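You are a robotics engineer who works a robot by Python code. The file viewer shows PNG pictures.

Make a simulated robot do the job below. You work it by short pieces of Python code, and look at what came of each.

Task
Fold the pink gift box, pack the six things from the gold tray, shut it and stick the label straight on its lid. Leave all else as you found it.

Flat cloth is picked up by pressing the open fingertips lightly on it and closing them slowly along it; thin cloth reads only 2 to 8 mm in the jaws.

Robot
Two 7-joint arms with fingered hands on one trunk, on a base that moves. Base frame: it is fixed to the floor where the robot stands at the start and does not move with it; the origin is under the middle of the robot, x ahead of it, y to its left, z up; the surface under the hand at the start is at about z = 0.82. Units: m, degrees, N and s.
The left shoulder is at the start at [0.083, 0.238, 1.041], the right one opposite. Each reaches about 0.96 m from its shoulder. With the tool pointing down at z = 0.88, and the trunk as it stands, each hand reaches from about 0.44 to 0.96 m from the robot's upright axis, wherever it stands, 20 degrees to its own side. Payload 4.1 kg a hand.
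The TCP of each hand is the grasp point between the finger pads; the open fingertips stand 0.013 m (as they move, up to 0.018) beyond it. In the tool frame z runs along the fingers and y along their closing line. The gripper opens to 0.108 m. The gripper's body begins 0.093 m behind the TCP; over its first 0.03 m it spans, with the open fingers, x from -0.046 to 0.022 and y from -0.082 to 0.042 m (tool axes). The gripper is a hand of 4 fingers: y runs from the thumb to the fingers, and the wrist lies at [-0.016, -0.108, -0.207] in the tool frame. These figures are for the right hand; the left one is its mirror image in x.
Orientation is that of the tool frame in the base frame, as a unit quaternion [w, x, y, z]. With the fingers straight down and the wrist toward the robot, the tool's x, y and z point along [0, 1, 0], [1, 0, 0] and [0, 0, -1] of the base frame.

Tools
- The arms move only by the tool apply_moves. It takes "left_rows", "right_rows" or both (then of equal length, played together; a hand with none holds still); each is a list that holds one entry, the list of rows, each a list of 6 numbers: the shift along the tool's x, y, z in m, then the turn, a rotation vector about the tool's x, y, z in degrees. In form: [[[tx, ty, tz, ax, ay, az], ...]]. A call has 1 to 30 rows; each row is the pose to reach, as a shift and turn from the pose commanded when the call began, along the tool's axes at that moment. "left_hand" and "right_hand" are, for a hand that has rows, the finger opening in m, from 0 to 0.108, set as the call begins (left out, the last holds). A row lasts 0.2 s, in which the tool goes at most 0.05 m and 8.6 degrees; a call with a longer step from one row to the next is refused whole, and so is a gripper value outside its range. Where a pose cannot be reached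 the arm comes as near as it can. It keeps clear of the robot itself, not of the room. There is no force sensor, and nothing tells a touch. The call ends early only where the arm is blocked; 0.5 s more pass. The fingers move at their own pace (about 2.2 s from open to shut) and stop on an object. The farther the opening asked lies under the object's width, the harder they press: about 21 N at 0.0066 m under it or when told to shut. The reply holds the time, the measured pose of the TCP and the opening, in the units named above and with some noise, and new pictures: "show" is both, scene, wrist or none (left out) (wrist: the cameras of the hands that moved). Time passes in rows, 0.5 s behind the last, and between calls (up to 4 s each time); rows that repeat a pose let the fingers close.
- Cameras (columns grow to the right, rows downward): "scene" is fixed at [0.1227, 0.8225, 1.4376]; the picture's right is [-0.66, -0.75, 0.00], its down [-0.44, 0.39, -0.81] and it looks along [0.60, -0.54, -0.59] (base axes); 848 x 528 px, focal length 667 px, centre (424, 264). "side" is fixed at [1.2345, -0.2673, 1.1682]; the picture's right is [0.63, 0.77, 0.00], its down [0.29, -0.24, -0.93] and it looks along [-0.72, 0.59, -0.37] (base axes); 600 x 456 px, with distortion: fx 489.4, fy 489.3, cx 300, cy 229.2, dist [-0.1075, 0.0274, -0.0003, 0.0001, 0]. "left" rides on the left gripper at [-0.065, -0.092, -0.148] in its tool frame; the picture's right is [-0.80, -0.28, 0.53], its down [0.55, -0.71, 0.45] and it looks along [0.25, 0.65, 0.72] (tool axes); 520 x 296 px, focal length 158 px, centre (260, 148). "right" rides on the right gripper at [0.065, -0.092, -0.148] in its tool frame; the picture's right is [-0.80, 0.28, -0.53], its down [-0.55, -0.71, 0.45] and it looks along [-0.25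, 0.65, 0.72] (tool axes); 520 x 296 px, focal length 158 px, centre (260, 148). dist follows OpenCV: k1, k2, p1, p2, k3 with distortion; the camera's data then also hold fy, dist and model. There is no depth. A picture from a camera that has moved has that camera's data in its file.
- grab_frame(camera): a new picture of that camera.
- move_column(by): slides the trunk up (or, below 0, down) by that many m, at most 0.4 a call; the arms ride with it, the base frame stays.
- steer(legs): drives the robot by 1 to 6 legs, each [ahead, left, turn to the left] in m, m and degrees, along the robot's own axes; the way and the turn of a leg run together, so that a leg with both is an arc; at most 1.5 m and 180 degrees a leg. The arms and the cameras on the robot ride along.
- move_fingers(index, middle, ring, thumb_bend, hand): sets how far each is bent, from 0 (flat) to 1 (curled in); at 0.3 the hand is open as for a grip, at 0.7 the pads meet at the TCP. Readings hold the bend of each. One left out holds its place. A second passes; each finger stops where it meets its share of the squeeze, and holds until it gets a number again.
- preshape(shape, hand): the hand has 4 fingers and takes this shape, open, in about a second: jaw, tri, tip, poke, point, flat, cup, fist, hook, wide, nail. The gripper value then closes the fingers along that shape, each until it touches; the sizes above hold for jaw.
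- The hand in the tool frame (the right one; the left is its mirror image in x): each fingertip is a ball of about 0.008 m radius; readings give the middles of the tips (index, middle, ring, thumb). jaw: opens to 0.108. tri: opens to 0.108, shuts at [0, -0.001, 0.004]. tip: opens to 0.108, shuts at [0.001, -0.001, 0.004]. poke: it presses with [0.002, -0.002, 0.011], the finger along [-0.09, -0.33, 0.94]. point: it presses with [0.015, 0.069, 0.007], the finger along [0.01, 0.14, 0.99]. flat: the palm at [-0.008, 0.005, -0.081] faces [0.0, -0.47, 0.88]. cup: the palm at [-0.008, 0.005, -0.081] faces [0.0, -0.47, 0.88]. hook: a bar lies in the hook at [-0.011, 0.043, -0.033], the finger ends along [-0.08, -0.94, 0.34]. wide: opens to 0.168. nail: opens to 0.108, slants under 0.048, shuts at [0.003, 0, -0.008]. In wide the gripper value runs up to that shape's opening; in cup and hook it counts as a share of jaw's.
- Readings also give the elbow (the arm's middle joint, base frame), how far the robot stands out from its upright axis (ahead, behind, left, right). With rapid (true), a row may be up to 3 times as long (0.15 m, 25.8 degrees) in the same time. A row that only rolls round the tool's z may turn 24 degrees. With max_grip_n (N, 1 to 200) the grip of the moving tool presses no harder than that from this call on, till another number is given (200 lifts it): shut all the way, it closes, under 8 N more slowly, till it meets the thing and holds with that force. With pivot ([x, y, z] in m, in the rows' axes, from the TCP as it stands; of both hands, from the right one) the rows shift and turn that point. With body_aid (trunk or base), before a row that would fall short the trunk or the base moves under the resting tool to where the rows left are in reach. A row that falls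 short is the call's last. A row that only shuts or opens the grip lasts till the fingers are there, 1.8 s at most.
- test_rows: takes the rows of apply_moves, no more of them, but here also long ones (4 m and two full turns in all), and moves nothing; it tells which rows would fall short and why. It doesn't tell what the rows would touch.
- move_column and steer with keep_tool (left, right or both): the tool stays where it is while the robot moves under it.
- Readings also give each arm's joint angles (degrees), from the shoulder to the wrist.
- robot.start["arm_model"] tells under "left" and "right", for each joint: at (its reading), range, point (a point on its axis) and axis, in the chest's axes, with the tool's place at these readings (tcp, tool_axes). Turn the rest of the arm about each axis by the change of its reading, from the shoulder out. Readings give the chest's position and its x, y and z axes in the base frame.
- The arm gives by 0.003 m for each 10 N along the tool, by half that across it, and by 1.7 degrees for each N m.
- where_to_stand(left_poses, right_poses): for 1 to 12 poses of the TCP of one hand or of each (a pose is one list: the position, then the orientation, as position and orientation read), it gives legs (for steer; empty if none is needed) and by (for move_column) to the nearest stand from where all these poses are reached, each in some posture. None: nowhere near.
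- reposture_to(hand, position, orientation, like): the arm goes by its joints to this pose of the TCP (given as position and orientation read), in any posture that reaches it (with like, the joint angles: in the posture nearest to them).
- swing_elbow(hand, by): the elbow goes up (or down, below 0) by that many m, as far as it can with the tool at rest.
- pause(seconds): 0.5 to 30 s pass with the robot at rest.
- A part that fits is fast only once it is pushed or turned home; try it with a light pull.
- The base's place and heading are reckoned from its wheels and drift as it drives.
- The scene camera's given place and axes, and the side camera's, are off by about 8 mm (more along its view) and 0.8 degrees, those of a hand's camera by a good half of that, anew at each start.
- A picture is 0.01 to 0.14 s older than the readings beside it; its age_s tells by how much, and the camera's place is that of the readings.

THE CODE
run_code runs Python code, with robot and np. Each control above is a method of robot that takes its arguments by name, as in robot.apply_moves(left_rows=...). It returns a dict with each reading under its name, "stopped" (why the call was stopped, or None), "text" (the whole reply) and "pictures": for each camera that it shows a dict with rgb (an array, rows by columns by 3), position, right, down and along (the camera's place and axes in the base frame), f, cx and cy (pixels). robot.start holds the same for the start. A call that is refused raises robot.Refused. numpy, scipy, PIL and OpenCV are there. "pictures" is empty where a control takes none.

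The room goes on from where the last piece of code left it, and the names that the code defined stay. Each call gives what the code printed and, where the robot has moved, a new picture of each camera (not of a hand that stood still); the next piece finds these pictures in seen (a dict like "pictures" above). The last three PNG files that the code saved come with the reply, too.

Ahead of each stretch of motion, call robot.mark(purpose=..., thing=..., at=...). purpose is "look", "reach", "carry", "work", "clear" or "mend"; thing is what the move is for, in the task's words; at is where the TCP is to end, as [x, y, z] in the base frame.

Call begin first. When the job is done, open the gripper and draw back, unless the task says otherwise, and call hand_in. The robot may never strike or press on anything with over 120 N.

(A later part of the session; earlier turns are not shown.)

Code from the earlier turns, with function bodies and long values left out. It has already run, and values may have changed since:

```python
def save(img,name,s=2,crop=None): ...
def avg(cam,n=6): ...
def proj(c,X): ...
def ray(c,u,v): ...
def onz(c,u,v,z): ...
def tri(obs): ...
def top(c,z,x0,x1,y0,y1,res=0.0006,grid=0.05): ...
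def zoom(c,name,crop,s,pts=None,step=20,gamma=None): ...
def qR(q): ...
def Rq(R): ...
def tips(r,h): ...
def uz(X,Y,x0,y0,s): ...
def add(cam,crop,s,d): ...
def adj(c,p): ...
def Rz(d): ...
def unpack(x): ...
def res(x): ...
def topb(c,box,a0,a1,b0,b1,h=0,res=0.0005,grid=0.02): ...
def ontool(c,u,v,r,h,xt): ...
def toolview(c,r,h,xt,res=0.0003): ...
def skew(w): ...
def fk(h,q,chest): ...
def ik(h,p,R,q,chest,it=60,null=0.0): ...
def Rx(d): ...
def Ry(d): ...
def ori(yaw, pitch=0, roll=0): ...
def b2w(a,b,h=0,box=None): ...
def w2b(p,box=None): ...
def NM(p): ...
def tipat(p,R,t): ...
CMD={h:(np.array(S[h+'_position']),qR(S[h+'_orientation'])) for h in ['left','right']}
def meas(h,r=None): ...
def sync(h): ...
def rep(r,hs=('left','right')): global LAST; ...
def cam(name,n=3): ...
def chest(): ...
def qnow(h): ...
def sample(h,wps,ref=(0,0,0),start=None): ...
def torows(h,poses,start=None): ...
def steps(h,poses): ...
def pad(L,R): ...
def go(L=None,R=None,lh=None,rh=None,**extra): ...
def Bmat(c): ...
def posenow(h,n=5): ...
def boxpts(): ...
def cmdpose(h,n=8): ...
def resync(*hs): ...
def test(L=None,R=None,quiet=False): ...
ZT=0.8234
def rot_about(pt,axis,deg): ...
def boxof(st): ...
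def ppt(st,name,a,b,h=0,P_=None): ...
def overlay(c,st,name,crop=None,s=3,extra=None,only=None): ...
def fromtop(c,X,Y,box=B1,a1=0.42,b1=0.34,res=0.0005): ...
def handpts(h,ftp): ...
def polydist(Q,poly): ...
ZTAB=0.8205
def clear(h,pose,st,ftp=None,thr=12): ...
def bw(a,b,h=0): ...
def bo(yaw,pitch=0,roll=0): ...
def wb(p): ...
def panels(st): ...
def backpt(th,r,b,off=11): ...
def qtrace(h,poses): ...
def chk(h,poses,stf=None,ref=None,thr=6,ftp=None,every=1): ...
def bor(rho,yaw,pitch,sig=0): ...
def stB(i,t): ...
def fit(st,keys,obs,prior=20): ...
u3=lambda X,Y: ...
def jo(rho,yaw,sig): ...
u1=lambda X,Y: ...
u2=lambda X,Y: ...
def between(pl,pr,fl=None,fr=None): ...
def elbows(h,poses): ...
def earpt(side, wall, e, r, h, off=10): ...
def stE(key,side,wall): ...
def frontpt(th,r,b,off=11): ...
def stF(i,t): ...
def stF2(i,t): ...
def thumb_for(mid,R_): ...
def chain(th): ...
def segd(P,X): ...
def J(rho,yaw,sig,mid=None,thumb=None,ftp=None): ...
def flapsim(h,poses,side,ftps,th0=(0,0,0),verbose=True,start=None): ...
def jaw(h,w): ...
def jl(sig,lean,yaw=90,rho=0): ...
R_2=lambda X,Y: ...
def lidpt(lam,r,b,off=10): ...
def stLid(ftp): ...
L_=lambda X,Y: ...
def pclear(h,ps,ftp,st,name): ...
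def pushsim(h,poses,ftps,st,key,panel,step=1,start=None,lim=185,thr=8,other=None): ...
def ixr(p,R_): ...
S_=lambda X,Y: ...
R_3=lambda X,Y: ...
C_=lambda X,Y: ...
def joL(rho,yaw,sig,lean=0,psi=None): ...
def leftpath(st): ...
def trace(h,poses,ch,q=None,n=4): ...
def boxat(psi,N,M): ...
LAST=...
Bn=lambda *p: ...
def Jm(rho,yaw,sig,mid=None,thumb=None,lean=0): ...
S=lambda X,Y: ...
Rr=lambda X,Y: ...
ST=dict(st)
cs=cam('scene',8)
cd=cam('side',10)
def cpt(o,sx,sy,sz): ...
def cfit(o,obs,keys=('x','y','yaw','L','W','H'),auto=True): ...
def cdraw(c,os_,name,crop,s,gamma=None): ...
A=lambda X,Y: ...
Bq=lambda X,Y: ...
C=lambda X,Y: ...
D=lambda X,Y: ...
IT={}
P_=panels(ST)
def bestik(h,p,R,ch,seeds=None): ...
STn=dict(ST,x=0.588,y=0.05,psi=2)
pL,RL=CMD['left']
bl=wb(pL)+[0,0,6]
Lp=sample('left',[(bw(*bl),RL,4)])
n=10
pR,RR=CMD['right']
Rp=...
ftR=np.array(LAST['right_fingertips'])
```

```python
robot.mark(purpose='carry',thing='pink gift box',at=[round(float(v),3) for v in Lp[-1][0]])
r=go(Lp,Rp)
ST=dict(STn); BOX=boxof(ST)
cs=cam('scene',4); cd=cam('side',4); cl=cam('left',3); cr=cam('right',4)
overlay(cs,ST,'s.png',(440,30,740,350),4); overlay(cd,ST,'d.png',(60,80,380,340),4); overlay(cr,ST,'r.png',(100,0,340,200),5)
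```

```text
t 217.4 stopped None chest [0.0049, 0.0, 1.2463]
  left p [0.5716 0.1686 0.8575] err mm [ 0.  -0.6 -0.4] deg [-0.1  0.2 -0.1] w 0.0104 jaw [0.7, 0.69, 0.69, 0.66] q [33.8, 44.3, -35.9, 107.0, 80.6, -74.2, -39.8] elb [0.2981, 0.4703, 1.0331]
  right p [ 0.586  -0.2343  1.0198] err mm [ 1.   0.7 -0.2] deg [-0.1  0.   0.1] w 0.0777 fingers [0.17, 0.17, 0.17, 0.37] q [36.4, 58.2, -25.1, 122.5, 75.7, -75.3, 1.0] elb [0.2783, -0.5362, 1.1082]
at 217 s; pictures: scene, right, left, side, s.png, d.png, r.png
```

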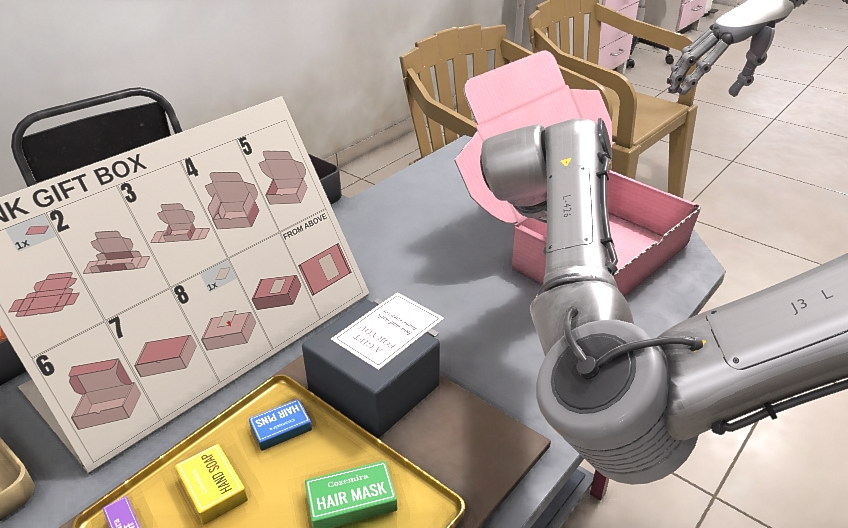

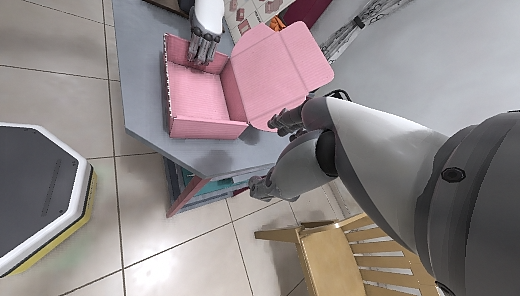

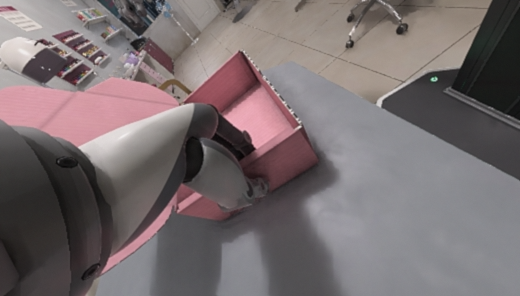

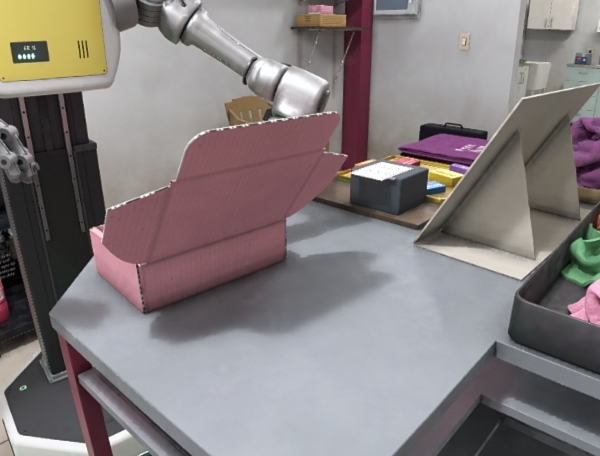

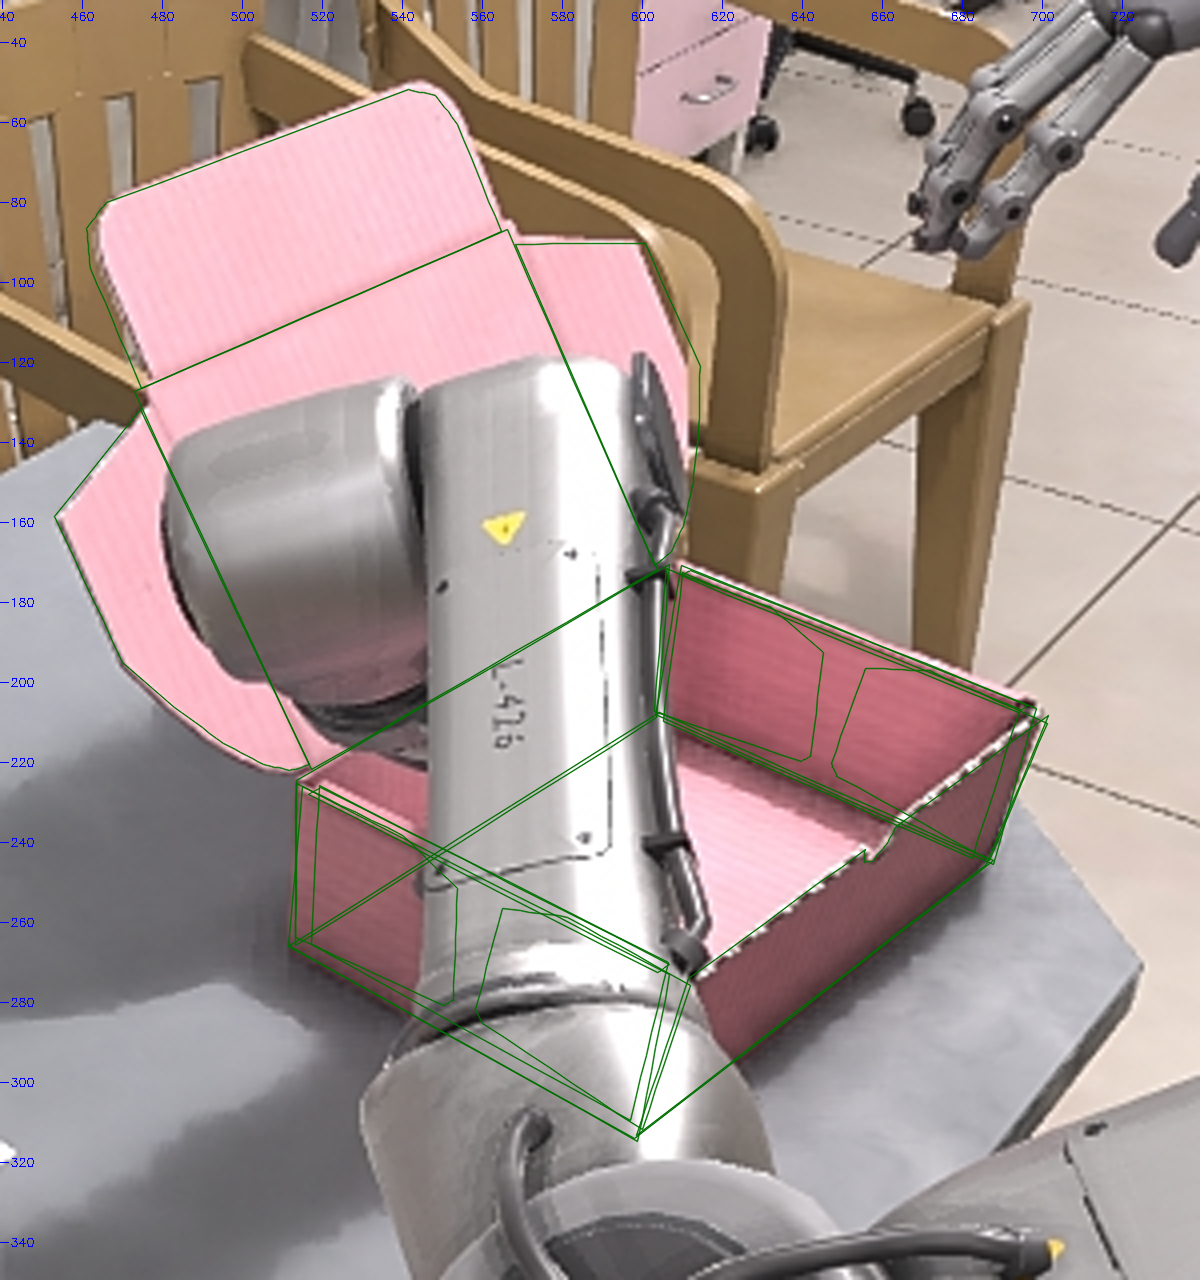

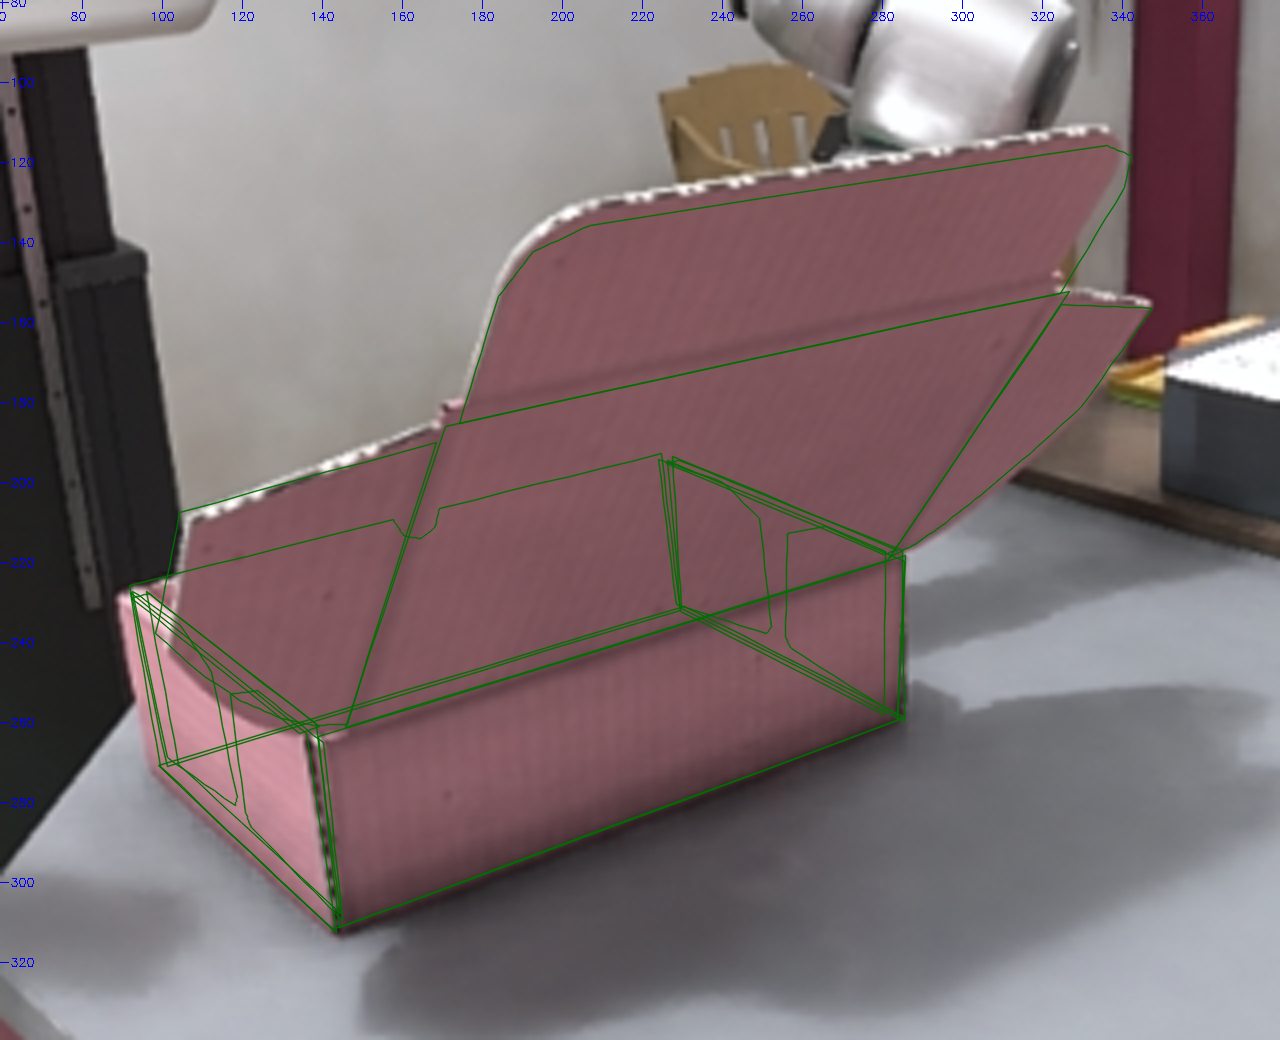

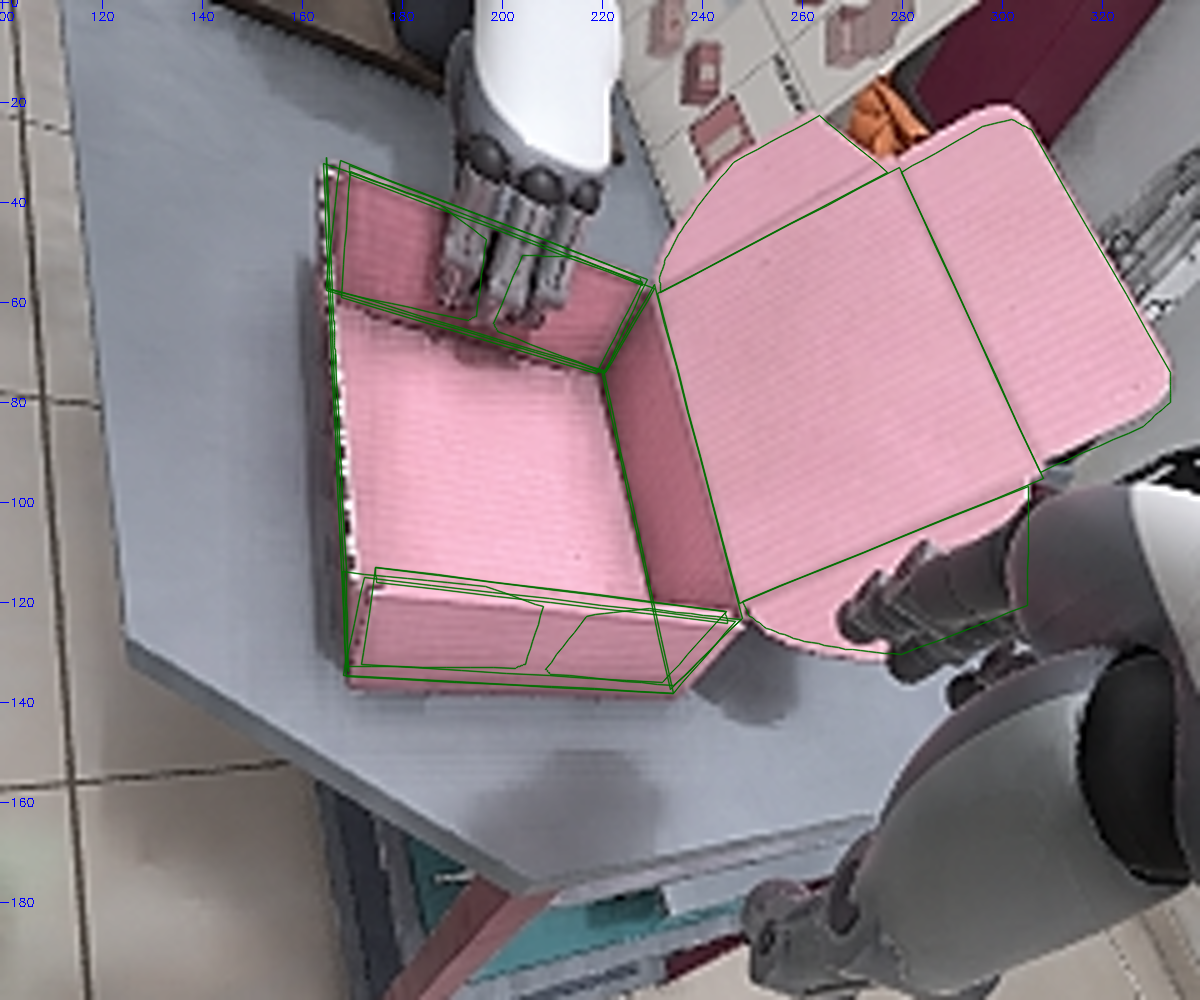

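```python
OBST={'disp':dict(x=0.598,y=0.494,z0=0.833,yaw=8.2,L=119,W=108,H=75),'label':dict(x=0.6036,y=0.4635,z0=0.905,yaw=8,L=77,W=116,H=4)}
def cdist(W,o):
    Q=(W-np.array([o['x'],o['y'],o['z0']+o['H']/2000]))@Rz(o['yaw'])*1000; d=np.abs(Q)-np.array([o['L'],o['W'],o['H']])/2
    return np.linalg.norm(np.maximum(d,0),axis=1)+np.minimum(d.max(1),0)
BRD=(np.array([0.758,0.382,0.823]),np.array([0.717,0.798,0.823]),np.array([0.9037,0.3947,1.0859]))
def oclear(h,ps,ftp,skip=(),thr=15,held=None):
    nm,Pt,rad=handpts(h,ftp); W=ps[0]+Pt@ps[1].T; nm=np.array(nm)
    if held is not None: W=np.vstack([W,ps[0]+held@ps[1].T]); rad=np.r_[rad,np.zeros(len(held))]; nm=np.r_[nm,['held']*len(held)]
    out=[]
    for n,o in {**OBST,**IT}.items():
        if n in skip: continue
        d=cdist(W,o)-rad
        if d.min()<thr: out.append('%s/%s %d'%(nm[d.argmin()],n,round(d.min())))
    u=BRD[1]-BRD[0]; u/=np.linalg.norm(u); v=BRD[2]-BRD[0]; v-=u*(v@u); lv=np.linalg.norm(v); v/=lv
    Q=np.stack([(W-BRD[0])@u,(W-BRD[0])@v,(W-BRD[0])@np.cross(u,v)],1); dd=np.c_[np.maximum(0,np.maximum(-Q[:,0],Q[:,0]-0.42)),np.maximum(0,np.maximum(-Q[:,1],Q[:,1]-lv)),Q[:,2]]
    d=np.linalg.norm(dd,axis=1)*1000-rad
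    if d.min()<thr+15: out.append('%s/board %d'%(nm[d.argmin()],round(d.min())))
    return ', '.join(out)
def show(h,P,ftp,skip=(),held=None,thr=15,st=None):
    Q=trace(h,P,chest())
    for i,ps in enumerate(P):
        f_=ftp[min(i,len(ftp)-1)] if isinstance(ftp,list) else ftp
        print(i,np.round(ps[0],3),clear(h,ps,st or ST,f_,thr),'|',oclear(h,ps,f_,skip,thr,held),'|',np.round(Q[i]).astype(int))
def gpose(o,yaw,dx=-0.008,z=None,dy=0):
    R_=ori(yaw); p=np.array([o['x'],o['y'],z or o['z0']+0.0155])+R_@np.array([dx,dy,0]); return p,R_
def jaws(h,w0,w1,n=12): return [jaw(h,w0+np.sign(w1-w0)*min(abs(w1-w0),0.0098*(i+1))) for i in range(n)]
pg,Rg=gpose(IT['yellow'],-5.3)
p0,R0=CMD['left']
Lp=sample('left',[(p0+[0,0,0.004],R0,2),(p0+[0,0.004,0.075],R0,3),(np.array([0.565,0.30,0.975]),ori(-62),4),(np.array([0.575,0.56,0.975]),ori(-22),7),(pg+[0,0,0.05],Rg,6)])
show('left',Lp,jaws('left',0.01,0.082)); print(test(Lp))
```

```text
0 [0.572 0.169 0.859] index/eFL 9, middle/eFL 9, thumb/eFL 8, middle/eBL 11, ring/eBL 9, index/oL 12, middle/oL 12, ring/oL 12, thumb/oL 5, thumb/sL 15, index/iL 5, middle/iL 5, ring/iL 5, thumb/iL 12 |  | [ 37  48 -42 107  83 -69 -39   0  37]
1 [0.572 0.169 0.862] index/eFL 13, middle/eFL 14, thumb/eFL 13, ring/eBL 13, thumb/oL 10, index/iL 9, middle/iL 9, ring/iL 9 |  | [ 39  50 -45 107  85 -66 -39   0  37]
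2 [0.572 0.17  0.879] index/iL 14, middle/iL 14, ring/iL 14 |  | [ 41  52 -47 108  87 -65 -37   0  36]
3 [0.572 0.171 0.909]  |  | [ 44  55 -47 110  90 -65 -35   0  34]
4 [0.572 0.173 0.933]  |  | [ 47  57 -48 112  93 -65 -34   0  32]
5 [0.571 0.188 0.948]  |  | [ 46  61 -47 115  91 -62 -27   0  29]
6 [0.568 0.221 0.961]  |  | [ 45  66 -46 117  91 -59 -23   0  27]
7 [0.566 0.262 0.971]  |  | [ 42  71 -44 119  92 -57 -20   0  25]
8 [0.565 0.3   0.975]  |  | [ 38  76 -41 119  92 -54 -17   0  25]
9 [0.565 0.336 0.975]  |  | [ 35  79 -39 118  92 -52 -16   0  26]
10 [0.566 0.375 0.975]  |  | [ 31  82 -37 116  92 -50 -15   0  28]
11 [0.568 0.415 0.975]  |  | [ 28  85 -34 114  93 -48 -14   0  30]
12 [0.569 0.455 0.975]  |  | [ 24  87 -31 111  94 -46 -13   0  33]
13 [0.571 0.493 0.975]  |  | [ 21  88 -29 108  94 -46 -12   0  36]
14 [0.573 0.529 0.975]  |  | [ 18  88 -26 104  93 -45 -10   0  40]
15 [0.575 0.56  0.975]  |  | [ 16  88 -24 101  92 -45  -7   0  43]
16 [0.577 0.588 0.972]  |  | [ 15  87 -22  97  92 -46  -9   0  47]
17 [0.58  0.614 0.964]  |  | [ 14  85 -20  93  91 -48 -10   0  51]
18 [0.583 0.639 0.953]  |  | [ 14  82 -18  88  90 -49 -12   0  56]
19 [0.586 0.662 0.938]  |  | [ 14  79 -17  84  88 -50 -13   0  60]
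20 [0.589 0.683 0.922]  |  | [ 15  76 -16  79  86 -50 -14   0  65]
21 [0.593 0.701 0.904]  |  | [ 17  74 -16  74  84 -51 -15   0  64]
left 22 [0.042 6.5  ]
every row is in reach
True
at 217 s; pictures: scene, side
```

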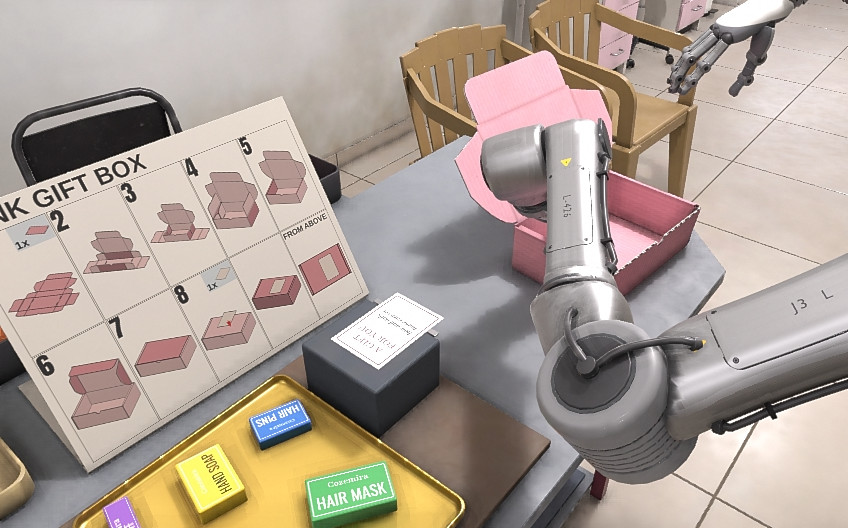

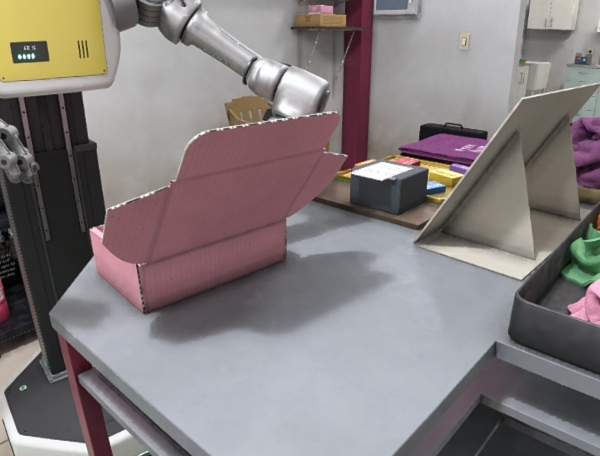

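```python
robot.mark(purpose='reach',thing='yellow hand soap',at=[round(float(v),3) for v in pg])
r=go(Lp,lh=0.082)
cs=cam('scene',4); cd=cam('side',4); cl=cam('left',4); cr=cam('right',4)
cdraw(cl,IT.values(),'l.png',(100,60,420,296),4); overlay(cs,ST,'s.png',(440,30,740,350),4); zoom(cr,'r.png',(140,0,340,160),6)
```

```text
t 222.4 stopped None chest [0.0028, 0.0008, 1.2462]
  left p [0.5916 0.7007 0.9053] err mm [-0.9 -0.3  0.9] deg [-0.2 -0.2 -0.2] w 0.082 jaw [0.4, 0.4, 0.4, 0.4] q [14.6, 68.1, -5.1, 74.7, 77.1, -57.3, -16.1] elb [0.1689, 0.5834, 1.1163]
at 222 s; pictures: scene, left, side, l.png, s.png, r.png
```

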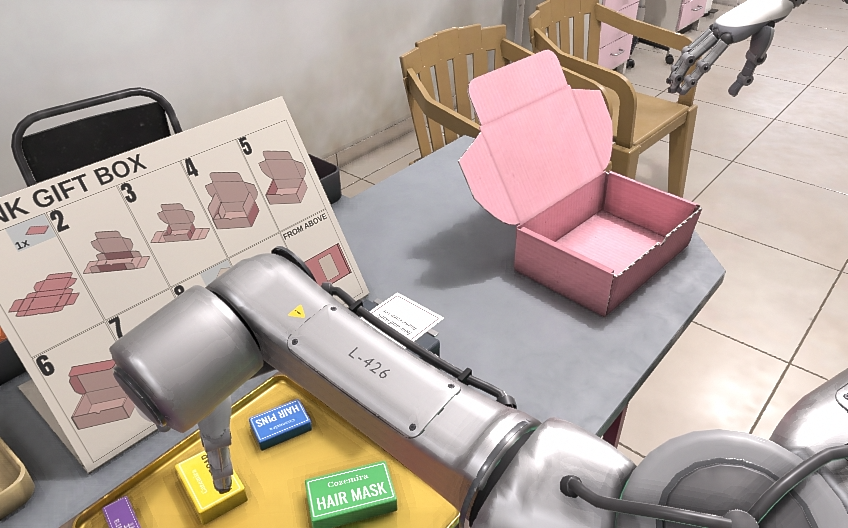

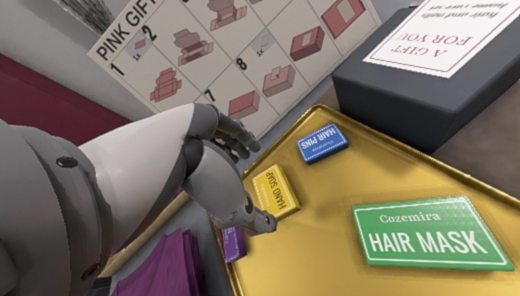

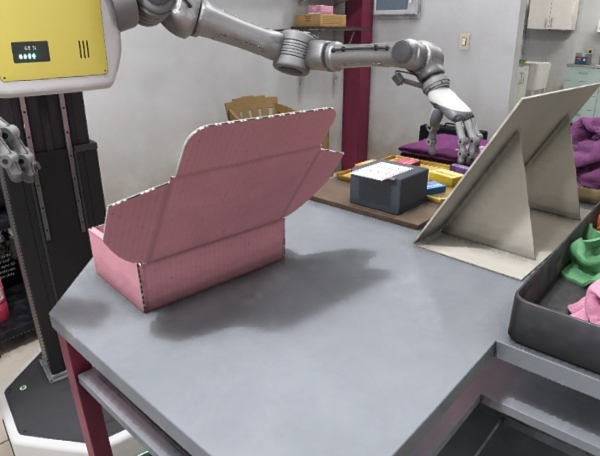

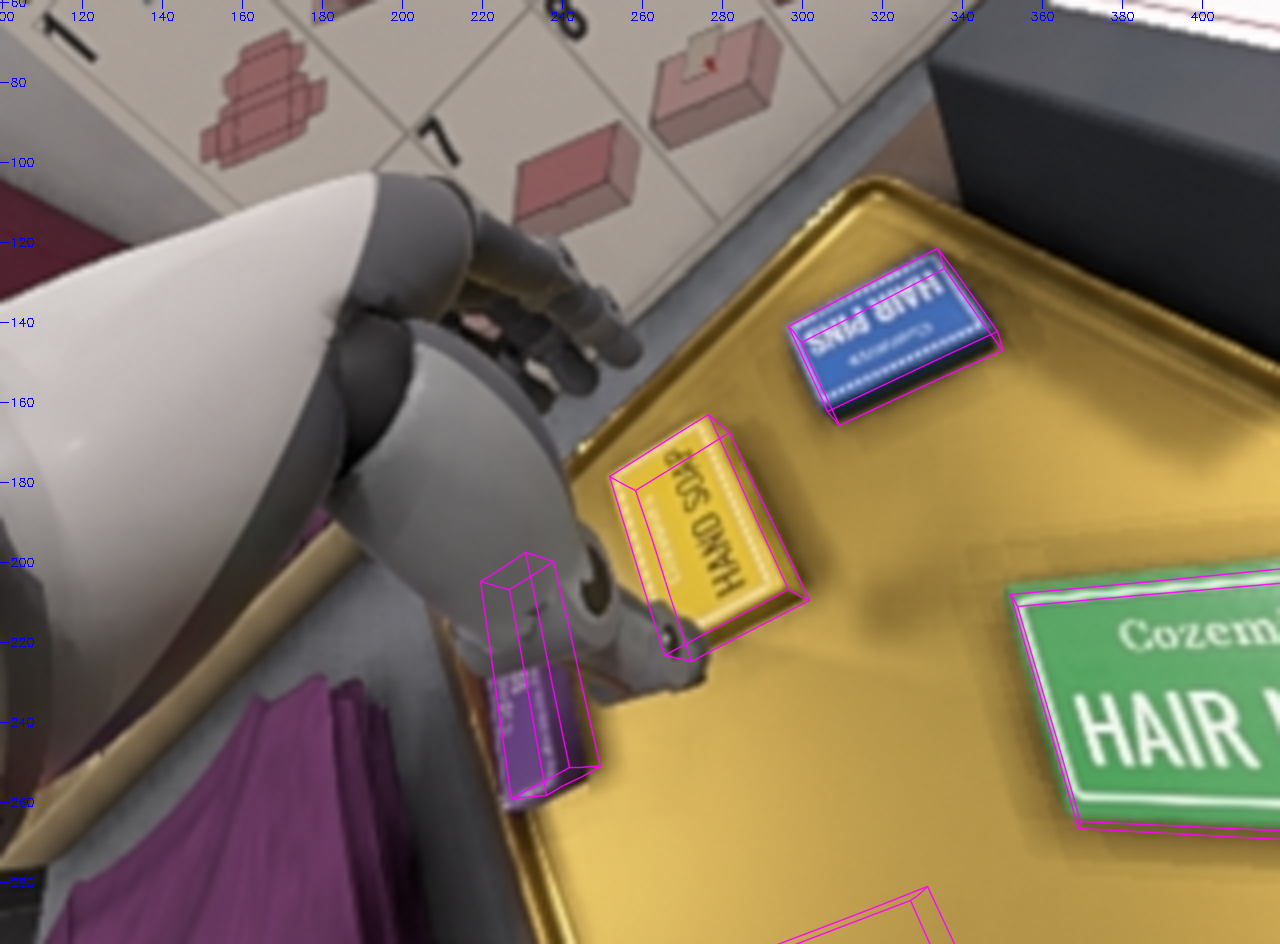

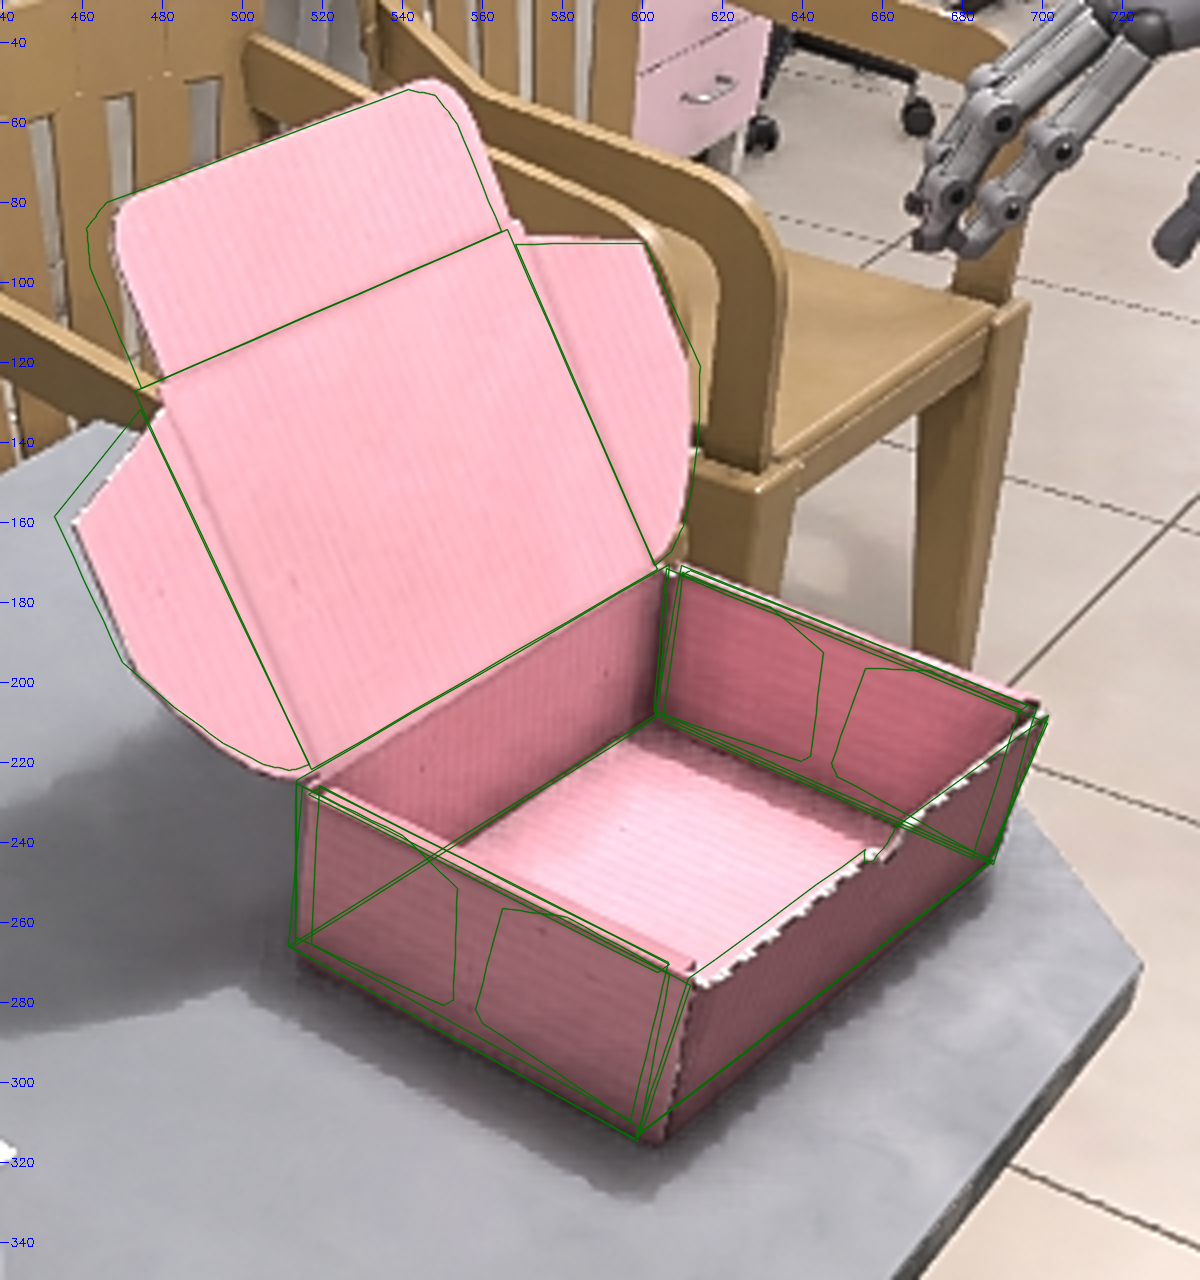

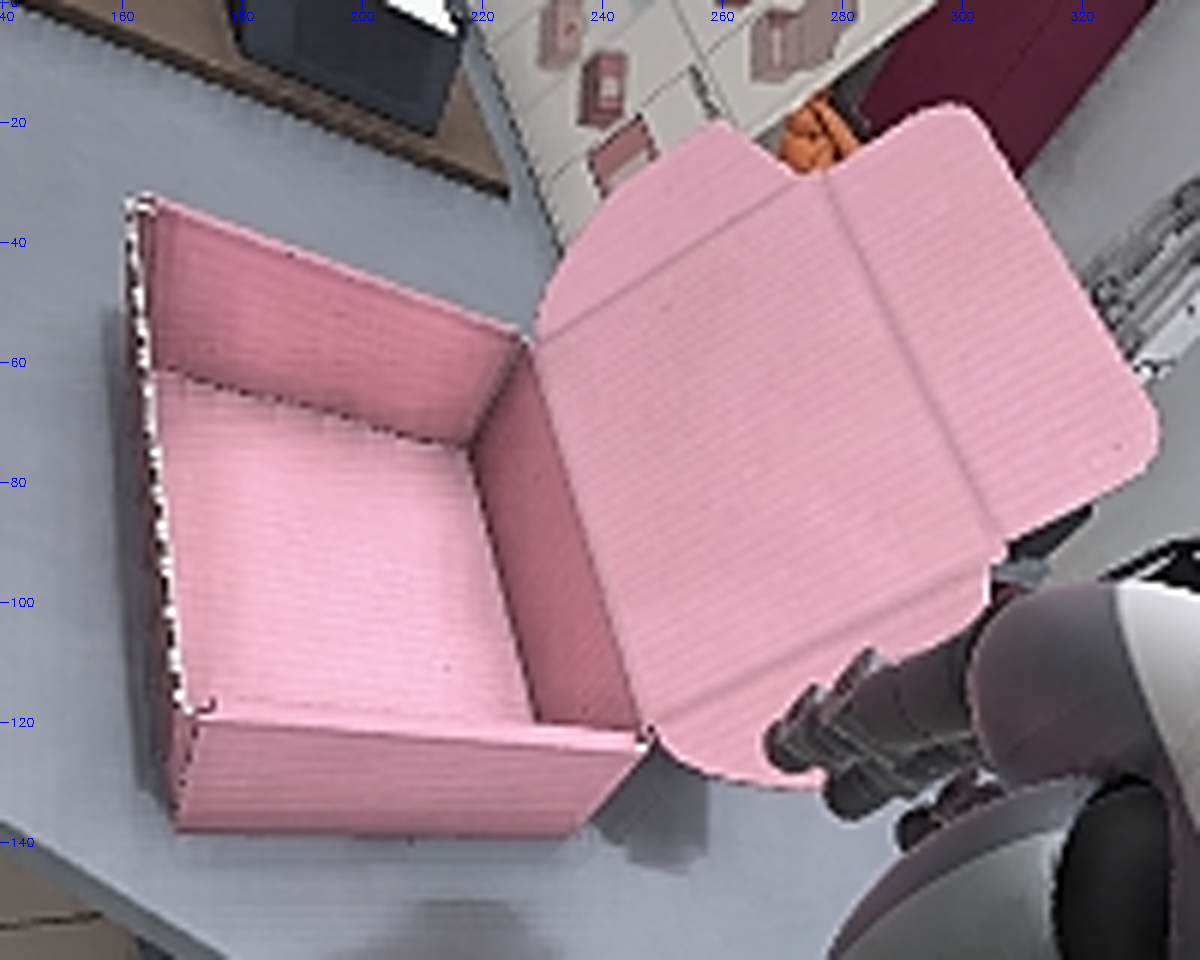

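```python
S=lambda X,Y:np.array(uz(X,Y,440,30,4)); Rr=lambda X,Y:np.array(uz(X,Y,140,0,6))
zoom(cd,'d.png',(70,90,370,330),4); zoom(cs,'s.png',(500,160,710,325),6,step=10)
obs=[(cs,'oL',80,123,S(300,957)),(cs,'F',-79,120,S(665,1143),-3),(cs,'F',-152.6,120,S(697,985)),(cs,'F',-152.6,-120,S(1043,712)),(cs,'dL',276.7,175.6,S(73,523)),(cs,'dR',276.7,-175.6,S(645,240)),(cs,'B',152,120,S(306,789)),
(cr,'oR',-80,-123,Rr(177,832)),(cr,'oR',80,-123,Rr(565,835)),(cr,'F',-152.6,120,Rr(130,205)),(cr,'F',-152.6,-120,Rr(183,708)),(cr,'dL',276.7,175.6,Rr(718,120)),(cr,'base',77,115,Rr(470,450))]
ST=fit(ST,['x','y','psi','F','B','lid','dL','dR'],obs); BOX=boxof(ST)
```

```text
{'x': 0.5845, 'y': 0.0492, 'psi': 3.6938, 'F': 85.7526, 'B': 84.4701, 'lid': -29.1736, 'dL': 3.0283, 'dR': 7.9517} res [-0.1 -0.4  0.1  0.5  2.1 -1.3  0.7 -0.7  0.2  0.2  0.1  0.3  0.1 -0.1 -0.3 -1.6  0.8 -0.5  1.8 -1.8  1.  -1.6  1.1 -0.2  0.3  0.4]
at 222 s; pictures: d.png, s.png
```

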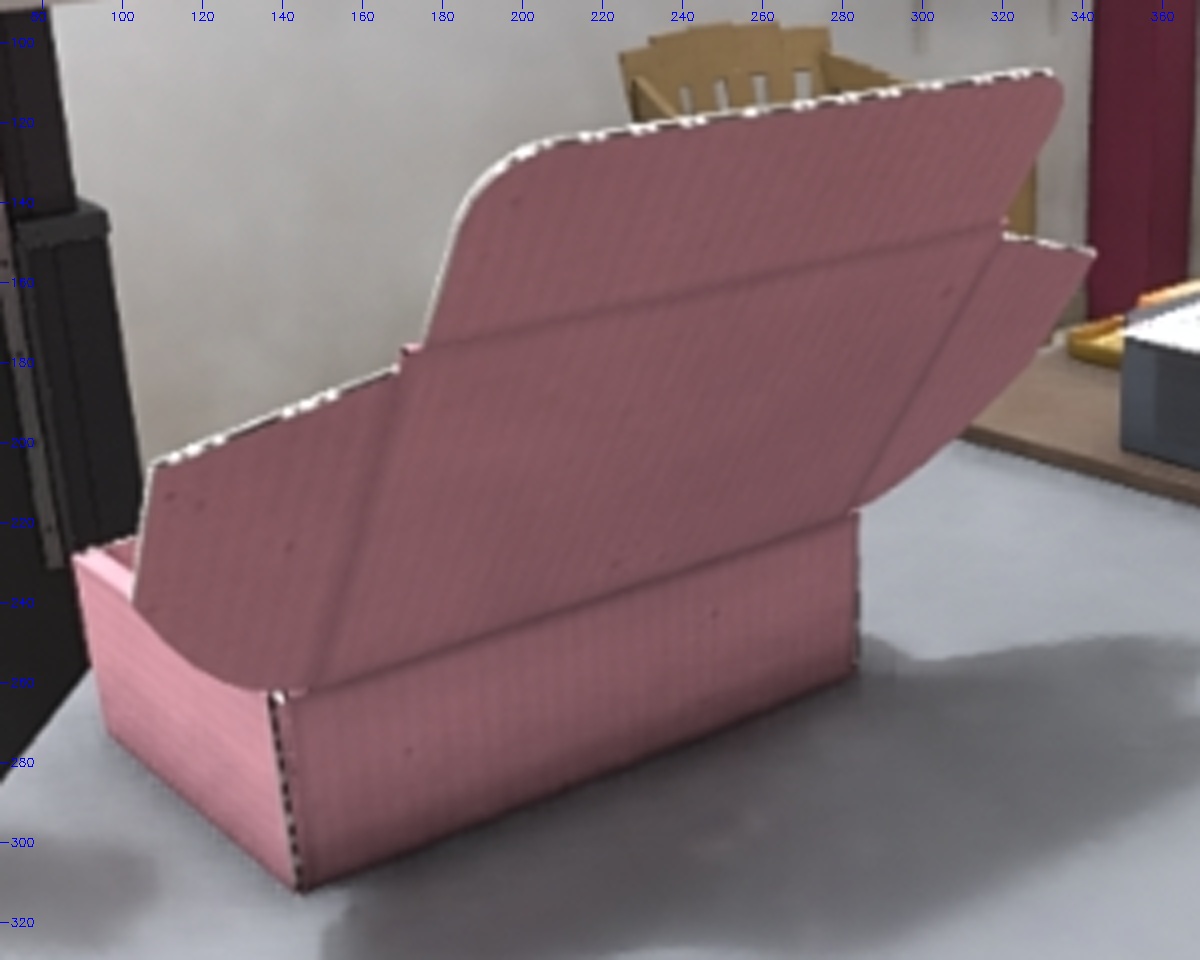

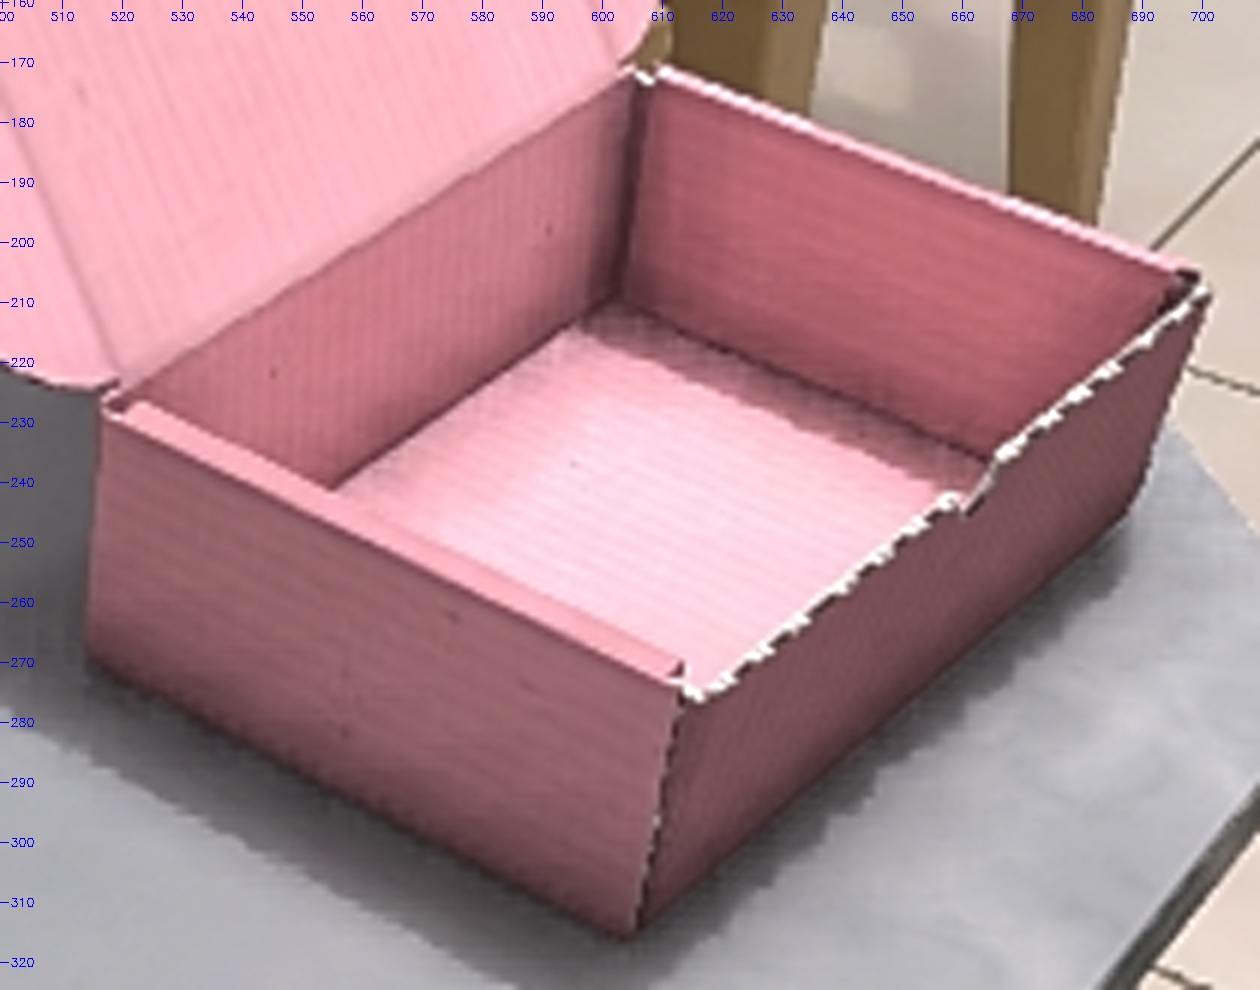

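```python
S6=lambda X,Y:np.array(uz(X,Y,500,160,6)); D=lambda X,Y:np.array(uz(X,Y,70,90,4))
obs=[(cs,'base',80,124.5,S6(86,655),-3),(cs,'base',-80.5,123,S6(630,940),-3),(cs,'base',-80.5,-121,S6(1130,512),-3),(cs,'F',-152.6,120,S6(698,697),-1.5),(cs,'F',-152.6,-120,S6(1207,292),-1.5),(cs,'dL',276.7,175.6,S(73,523)),(cs,'dR',276.7,-175.6,S(645,240)),(cs,'B',152,120,S6(107,402),-1.5),(cs,'base',77.5,-115,S6(620,295)),
(cd,'base',80.5,-123,D(302,892),-3),(cd,'base',80.5,122,D(858,672),-3),(cd,'base',-80,-124.5,D(106,735),-3),(cd,'B',152,120,D(860,511),-1.5),(cd,'B',152,-120,D(279,697),-1.5),(cd,'dL',276.7,175.6,D(1097,252)),(cd,'dR',276.7,-175.6,D(151,463)),
(cr,'dL',276.7,175.6,Rr(718,120))]
ST=fit(ST,['x','y','psi','F','B','lid','dL','dR'],obs); BOX=boxof(ST)
TL=panels(ST)['lid'][0]
for n,o in [('tuck hinge R',[(cs,*S(519,221)),(cd,*D(402,346))]),('tuck hinge L',[(cs,*S(160,395)),(cd,*D(1005,220))]),('flap root L',[(cs,*S(163,408)),(cd,*D(1003,234))]),('flap root R',[(cs,*S(526,236)),(cd,*D(398,369))])]:
    X,e=tri(o); print(n,np.round((wb(X)-TL[:3,3])@TL[:3,:3],1),e)
# inner floor edge of the right wall, to see the tab line
print([np.round(wb(onz(cs,*S6(X,Y),ZT)),1) for X,Y in [(620,295),(800,378),(985,458)]])
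print([np.round(wb(onz(cr,*Rr(X,Y),ZT)),1) for X,Y in [(160,372),(320,411),(470,450)]])
```

```text
{'x': 0.5849, 'y': 0.0489, 'psi': 3.6762, 'F': 86.2106, 'B': 86.0495, 'lid': -33.1224, 'dL': 5.5491, 'dR': 10.3365} res [-0.6  1.2 -0.5  1.2  0.4  1.3  0.5 -1.1  0.7 -1.3  0.2  0.5 -0.3  0.7 -1.1  0.1 -1.1  1.2 -0.6  1.5 -0.3  1.8  0.2  0.1 -0.8 -0.3  1.1 -0.4 -1.1
  0.5 -0.4 -0.2  1.1  0.3]
tuck hinge R [ 307.1 -111.     7.6] [array([ 0.2, -0.1]), array([0.3, 0.2])]
tuck hinge L [304.8 114.2   8.8] [array([-0.1,  0. ]), array([-0.1, -0. ])]
flap root L [300.3 114.    6.7] [array([-0.3,  0. ]), array([-0.4, -0. ])]
flap root R [ 300.3 -111.9    6.2] [array([-0.2,  0.1]), array([-0.3, -0.2])]
[array([  78.3, -119.7,    0. ]), array([  17.7, -116.6,    0. ]), array([ -39.4, -116. ,    0. ])]
[array([-71.6, 112.3,   0. ]), array([ -2.4, 115.4,   0. ]), array([ 75.7, 116.9,   0. ])]
at 222 s; pictures: none, as the robot has not moved
```

```python
ST['lid']=-30.8; ST['dL']=3; ST['dR']=6
def heldpts(o,pose):
    W=np.array([cpt(o,sx,sy,sz) for sx in(-1,0,1) for sy in(-1,0,1) for sz in(0,1)]); return (W-pose[0])@pose[1]
def placepose(o,gp,a,b,h,yaw=-90):
    # o's centre goes to box (a,b), its underside to h; hand heading yaw relative to the box
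    gy=np.degrees(np.arctan2(gp[1][1,1],gp[1][0,1])); dR=Rz(ST['psi']+yaw-gy)
    return bw(a,b,h)+dR@(gp[0]-np.array([o['x'],o['y'],o['z0']])),dR@gp[1],ST['psi']+yaw-gy
def yawof(R): return np.degrees(np.arctan2(R[1,1],R[0,1]))
def carrypath(gp,pp,via_x=0.56,zc=0.965,nlong=None):
    y0,y1=yawof(gp[1]),yawof(pp[1]); top_=np.array([pp[0][0],pp[0][1]+0.012,0.935]); up=gp[0]+[0,-0.004,0.055]
    A=np.array([via_x*0.5+gp[0][0]*0.5,min(gp[0][1]-0.05,0.57),zc]); B_=np.array([pp[0][0]*0.7+via_x*0.3-0.005,0.26,zc])
    n1=max(2,int(np.ceil(np.linalg.norm(A-up)/0.034))); n2=int(np.ceil(np.linalg.norm(B_-A)/0.042)); n3=int(np.ceil(np.linalg.norm(top_-B_)/0.032))
    while abs(y1-y0)/(n1+n2+n3)>7.9: n2+=1
    N=n1+n2+n3; f=lambda k:ori(y0+(y1-y0)*k/N)
    nd=int(np.ceil((0.935-pp[0][2])/0.024))
    return sample('left',[(up,gp[1],3),(A,f(n1),n1),(B_,f(n1+n2),n2),(top_,pp[1],n3),(pp[0]+[0,0,0.012],pp[1],nd),(pp[0],pp[1],2)],start=gp)
def boxclear(ps,held):
    W=wb(ps[0]+held@ps[1].T); low=W[W[:,2]<80]
    return '' if len(low)==0 or abs(W[:,1]).min()>200 else 'held a %.0f..%.0f b %.0f..%.0f h %.0f'%(low[:,0].min(),low[:,0].max(),low[:,1].min(),low[:,1].max(),low[:,2].min())
gp=gpose(IT['yellow'],-5.3); pp=placepose(IT['yellow'],gp,-39,-37,0.3)
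Cp=carrypath(gp,pp); hp=heldpts(IT['yellow'],gp)
for i,ps in enumerate(Cp): print(i,np.round(ps[0],3),round(yawof(ps[1])),clear('left',ps,ST,jaw('left',0.078),12),'|',oclear('left',ps,jaw('left',0.07),('yellow',),20,hp),boxclear(ps,hp))
Dp=sample('left',[(*gp,4)])
assert test(Dp,None,True)
robot.mark(purpose='reach',thing='yellow hand soap',at=[round(float(v),3) for v in gp[0]])
r=go(Dp)
r=go([gp],lh=0.0,max_grip_n=12); print(r['left_fingertips'])
cl=cam('left',3); cdraw(cl,IT.values(),'l.png',(160,80,380,260),5)
```

```text
0 [0.593 0.701 0.875] -5  |  
1 [0.593 0.699 0.894] -5  |  
2 [0.593 0.697 0.909] -5  |  
3 [0.591 0.687 0.924] -9  |  
4 [0.589 0.665 0.939] -13  |  
5 [0.585 0.635 0.952] -17  |  
6 [0.58  0.602 0.961] -21  |  
7 [0.576 0.57  0.965] -25  |  
8 [0.572 0.537 0.965] -28  |  
9 [0.567 0.5   0.965] -32  |  
10 [0.561 0.46  0.965] -36  |  
11 [0.555 0.419 0.965] -40  |  
12 [0.55  0.376 0.965] -44  |  
13 [0.546 0.335 0.965] -48  |  
14 [0.543 0.296 0.965] -52  |  
15 [0.541 0.26  0.965] -55  |  
16 [0.541 0.224 0.964] -59  |  
17 [0.541 0.187 0.963] -63  |  
18 [0.541 0.148 0.96 ] -67  |  
19 [0.541 0.112 0.957] -71  |  
20 [0.541 0.079 0.953] -75  |  
21 [0.54  0.051 0.947] -79  |  
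22 [0.54  0.031 0.942] -82  |  
23 [0.54  0.021 0.935] -86  |  
24 [0.54  0.016 0.92 ] -86  |  
25 [0.54  0.012 0.894] -86  |  held a -62..-15 b -68..1 h 55
26 [0.54  0.01  0.868] -86  |  held a -62..-15 b -71..-1 h 29
27 [0.54  0.009 0.851] -86 middle/eFR 10, middle/sR 6, middle/iR 6 |  held a -63..-15 b -72..-2 h 12
28 [0.54  0.009 0.843] -86 index/table 11, middle/table 11, index/base 7, middle/base 7, ring/base 12, thumb/base 9, middle/eFR 10, middle/sR 7, middle/iR 6, ring/iR 12 |  held a -63..-15 b -72..-2 h 4
29 [0.54  0.009 0.839] -86 index/table 7, middle/table 7, ring/table 11, thumb/table 8, index/base 3, middle/base 3, ring/base 8, thumb/base 5, middle/eFR 10, middle/sR 9, middle/iR 6, ring/iR 12 |  held a -63..-15 b -72..-2 h 0
t 224.2 stopped None chest [0.0032, 0.001, 1.2462]
  left p [0.5924 0.7014 0.8547] err mm [-0.1  0.4  0.3] deg [-0.  -0.2 -0.2] w 0.082 jaw [0.4, 0.4, 0.4, 0.4] q [15.0, 64.1, -6.8, 70.2, 75.8, -54.0, -19.9] elb [0.1702, 0.5779, 1.0917]
t 225.9 stopped None chest [0.0032, 0.001, 1.2462]
  left p [0.5911 0.702  0.854 ] err mm [-1.4  1.  -0.4] deg [-0.  -0.2 -0.2] w 0.0654 jaw [0.46, 0.46, 0.46, 0.46] q [15.0, 64.1, -6.8, 70.1, 75.9, -54.0, -20.0] elb [0.1702, 0.5779, 1.0917]
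[[-0.0078, 0.0398, 0.0039], [0.0097, 0.04, 0.0036], [0.0284, 0.0405, -0.0003], [0.004, -0.0412, 0.0037]]
at 226 s; pictures: scene, left, side, l.png
```

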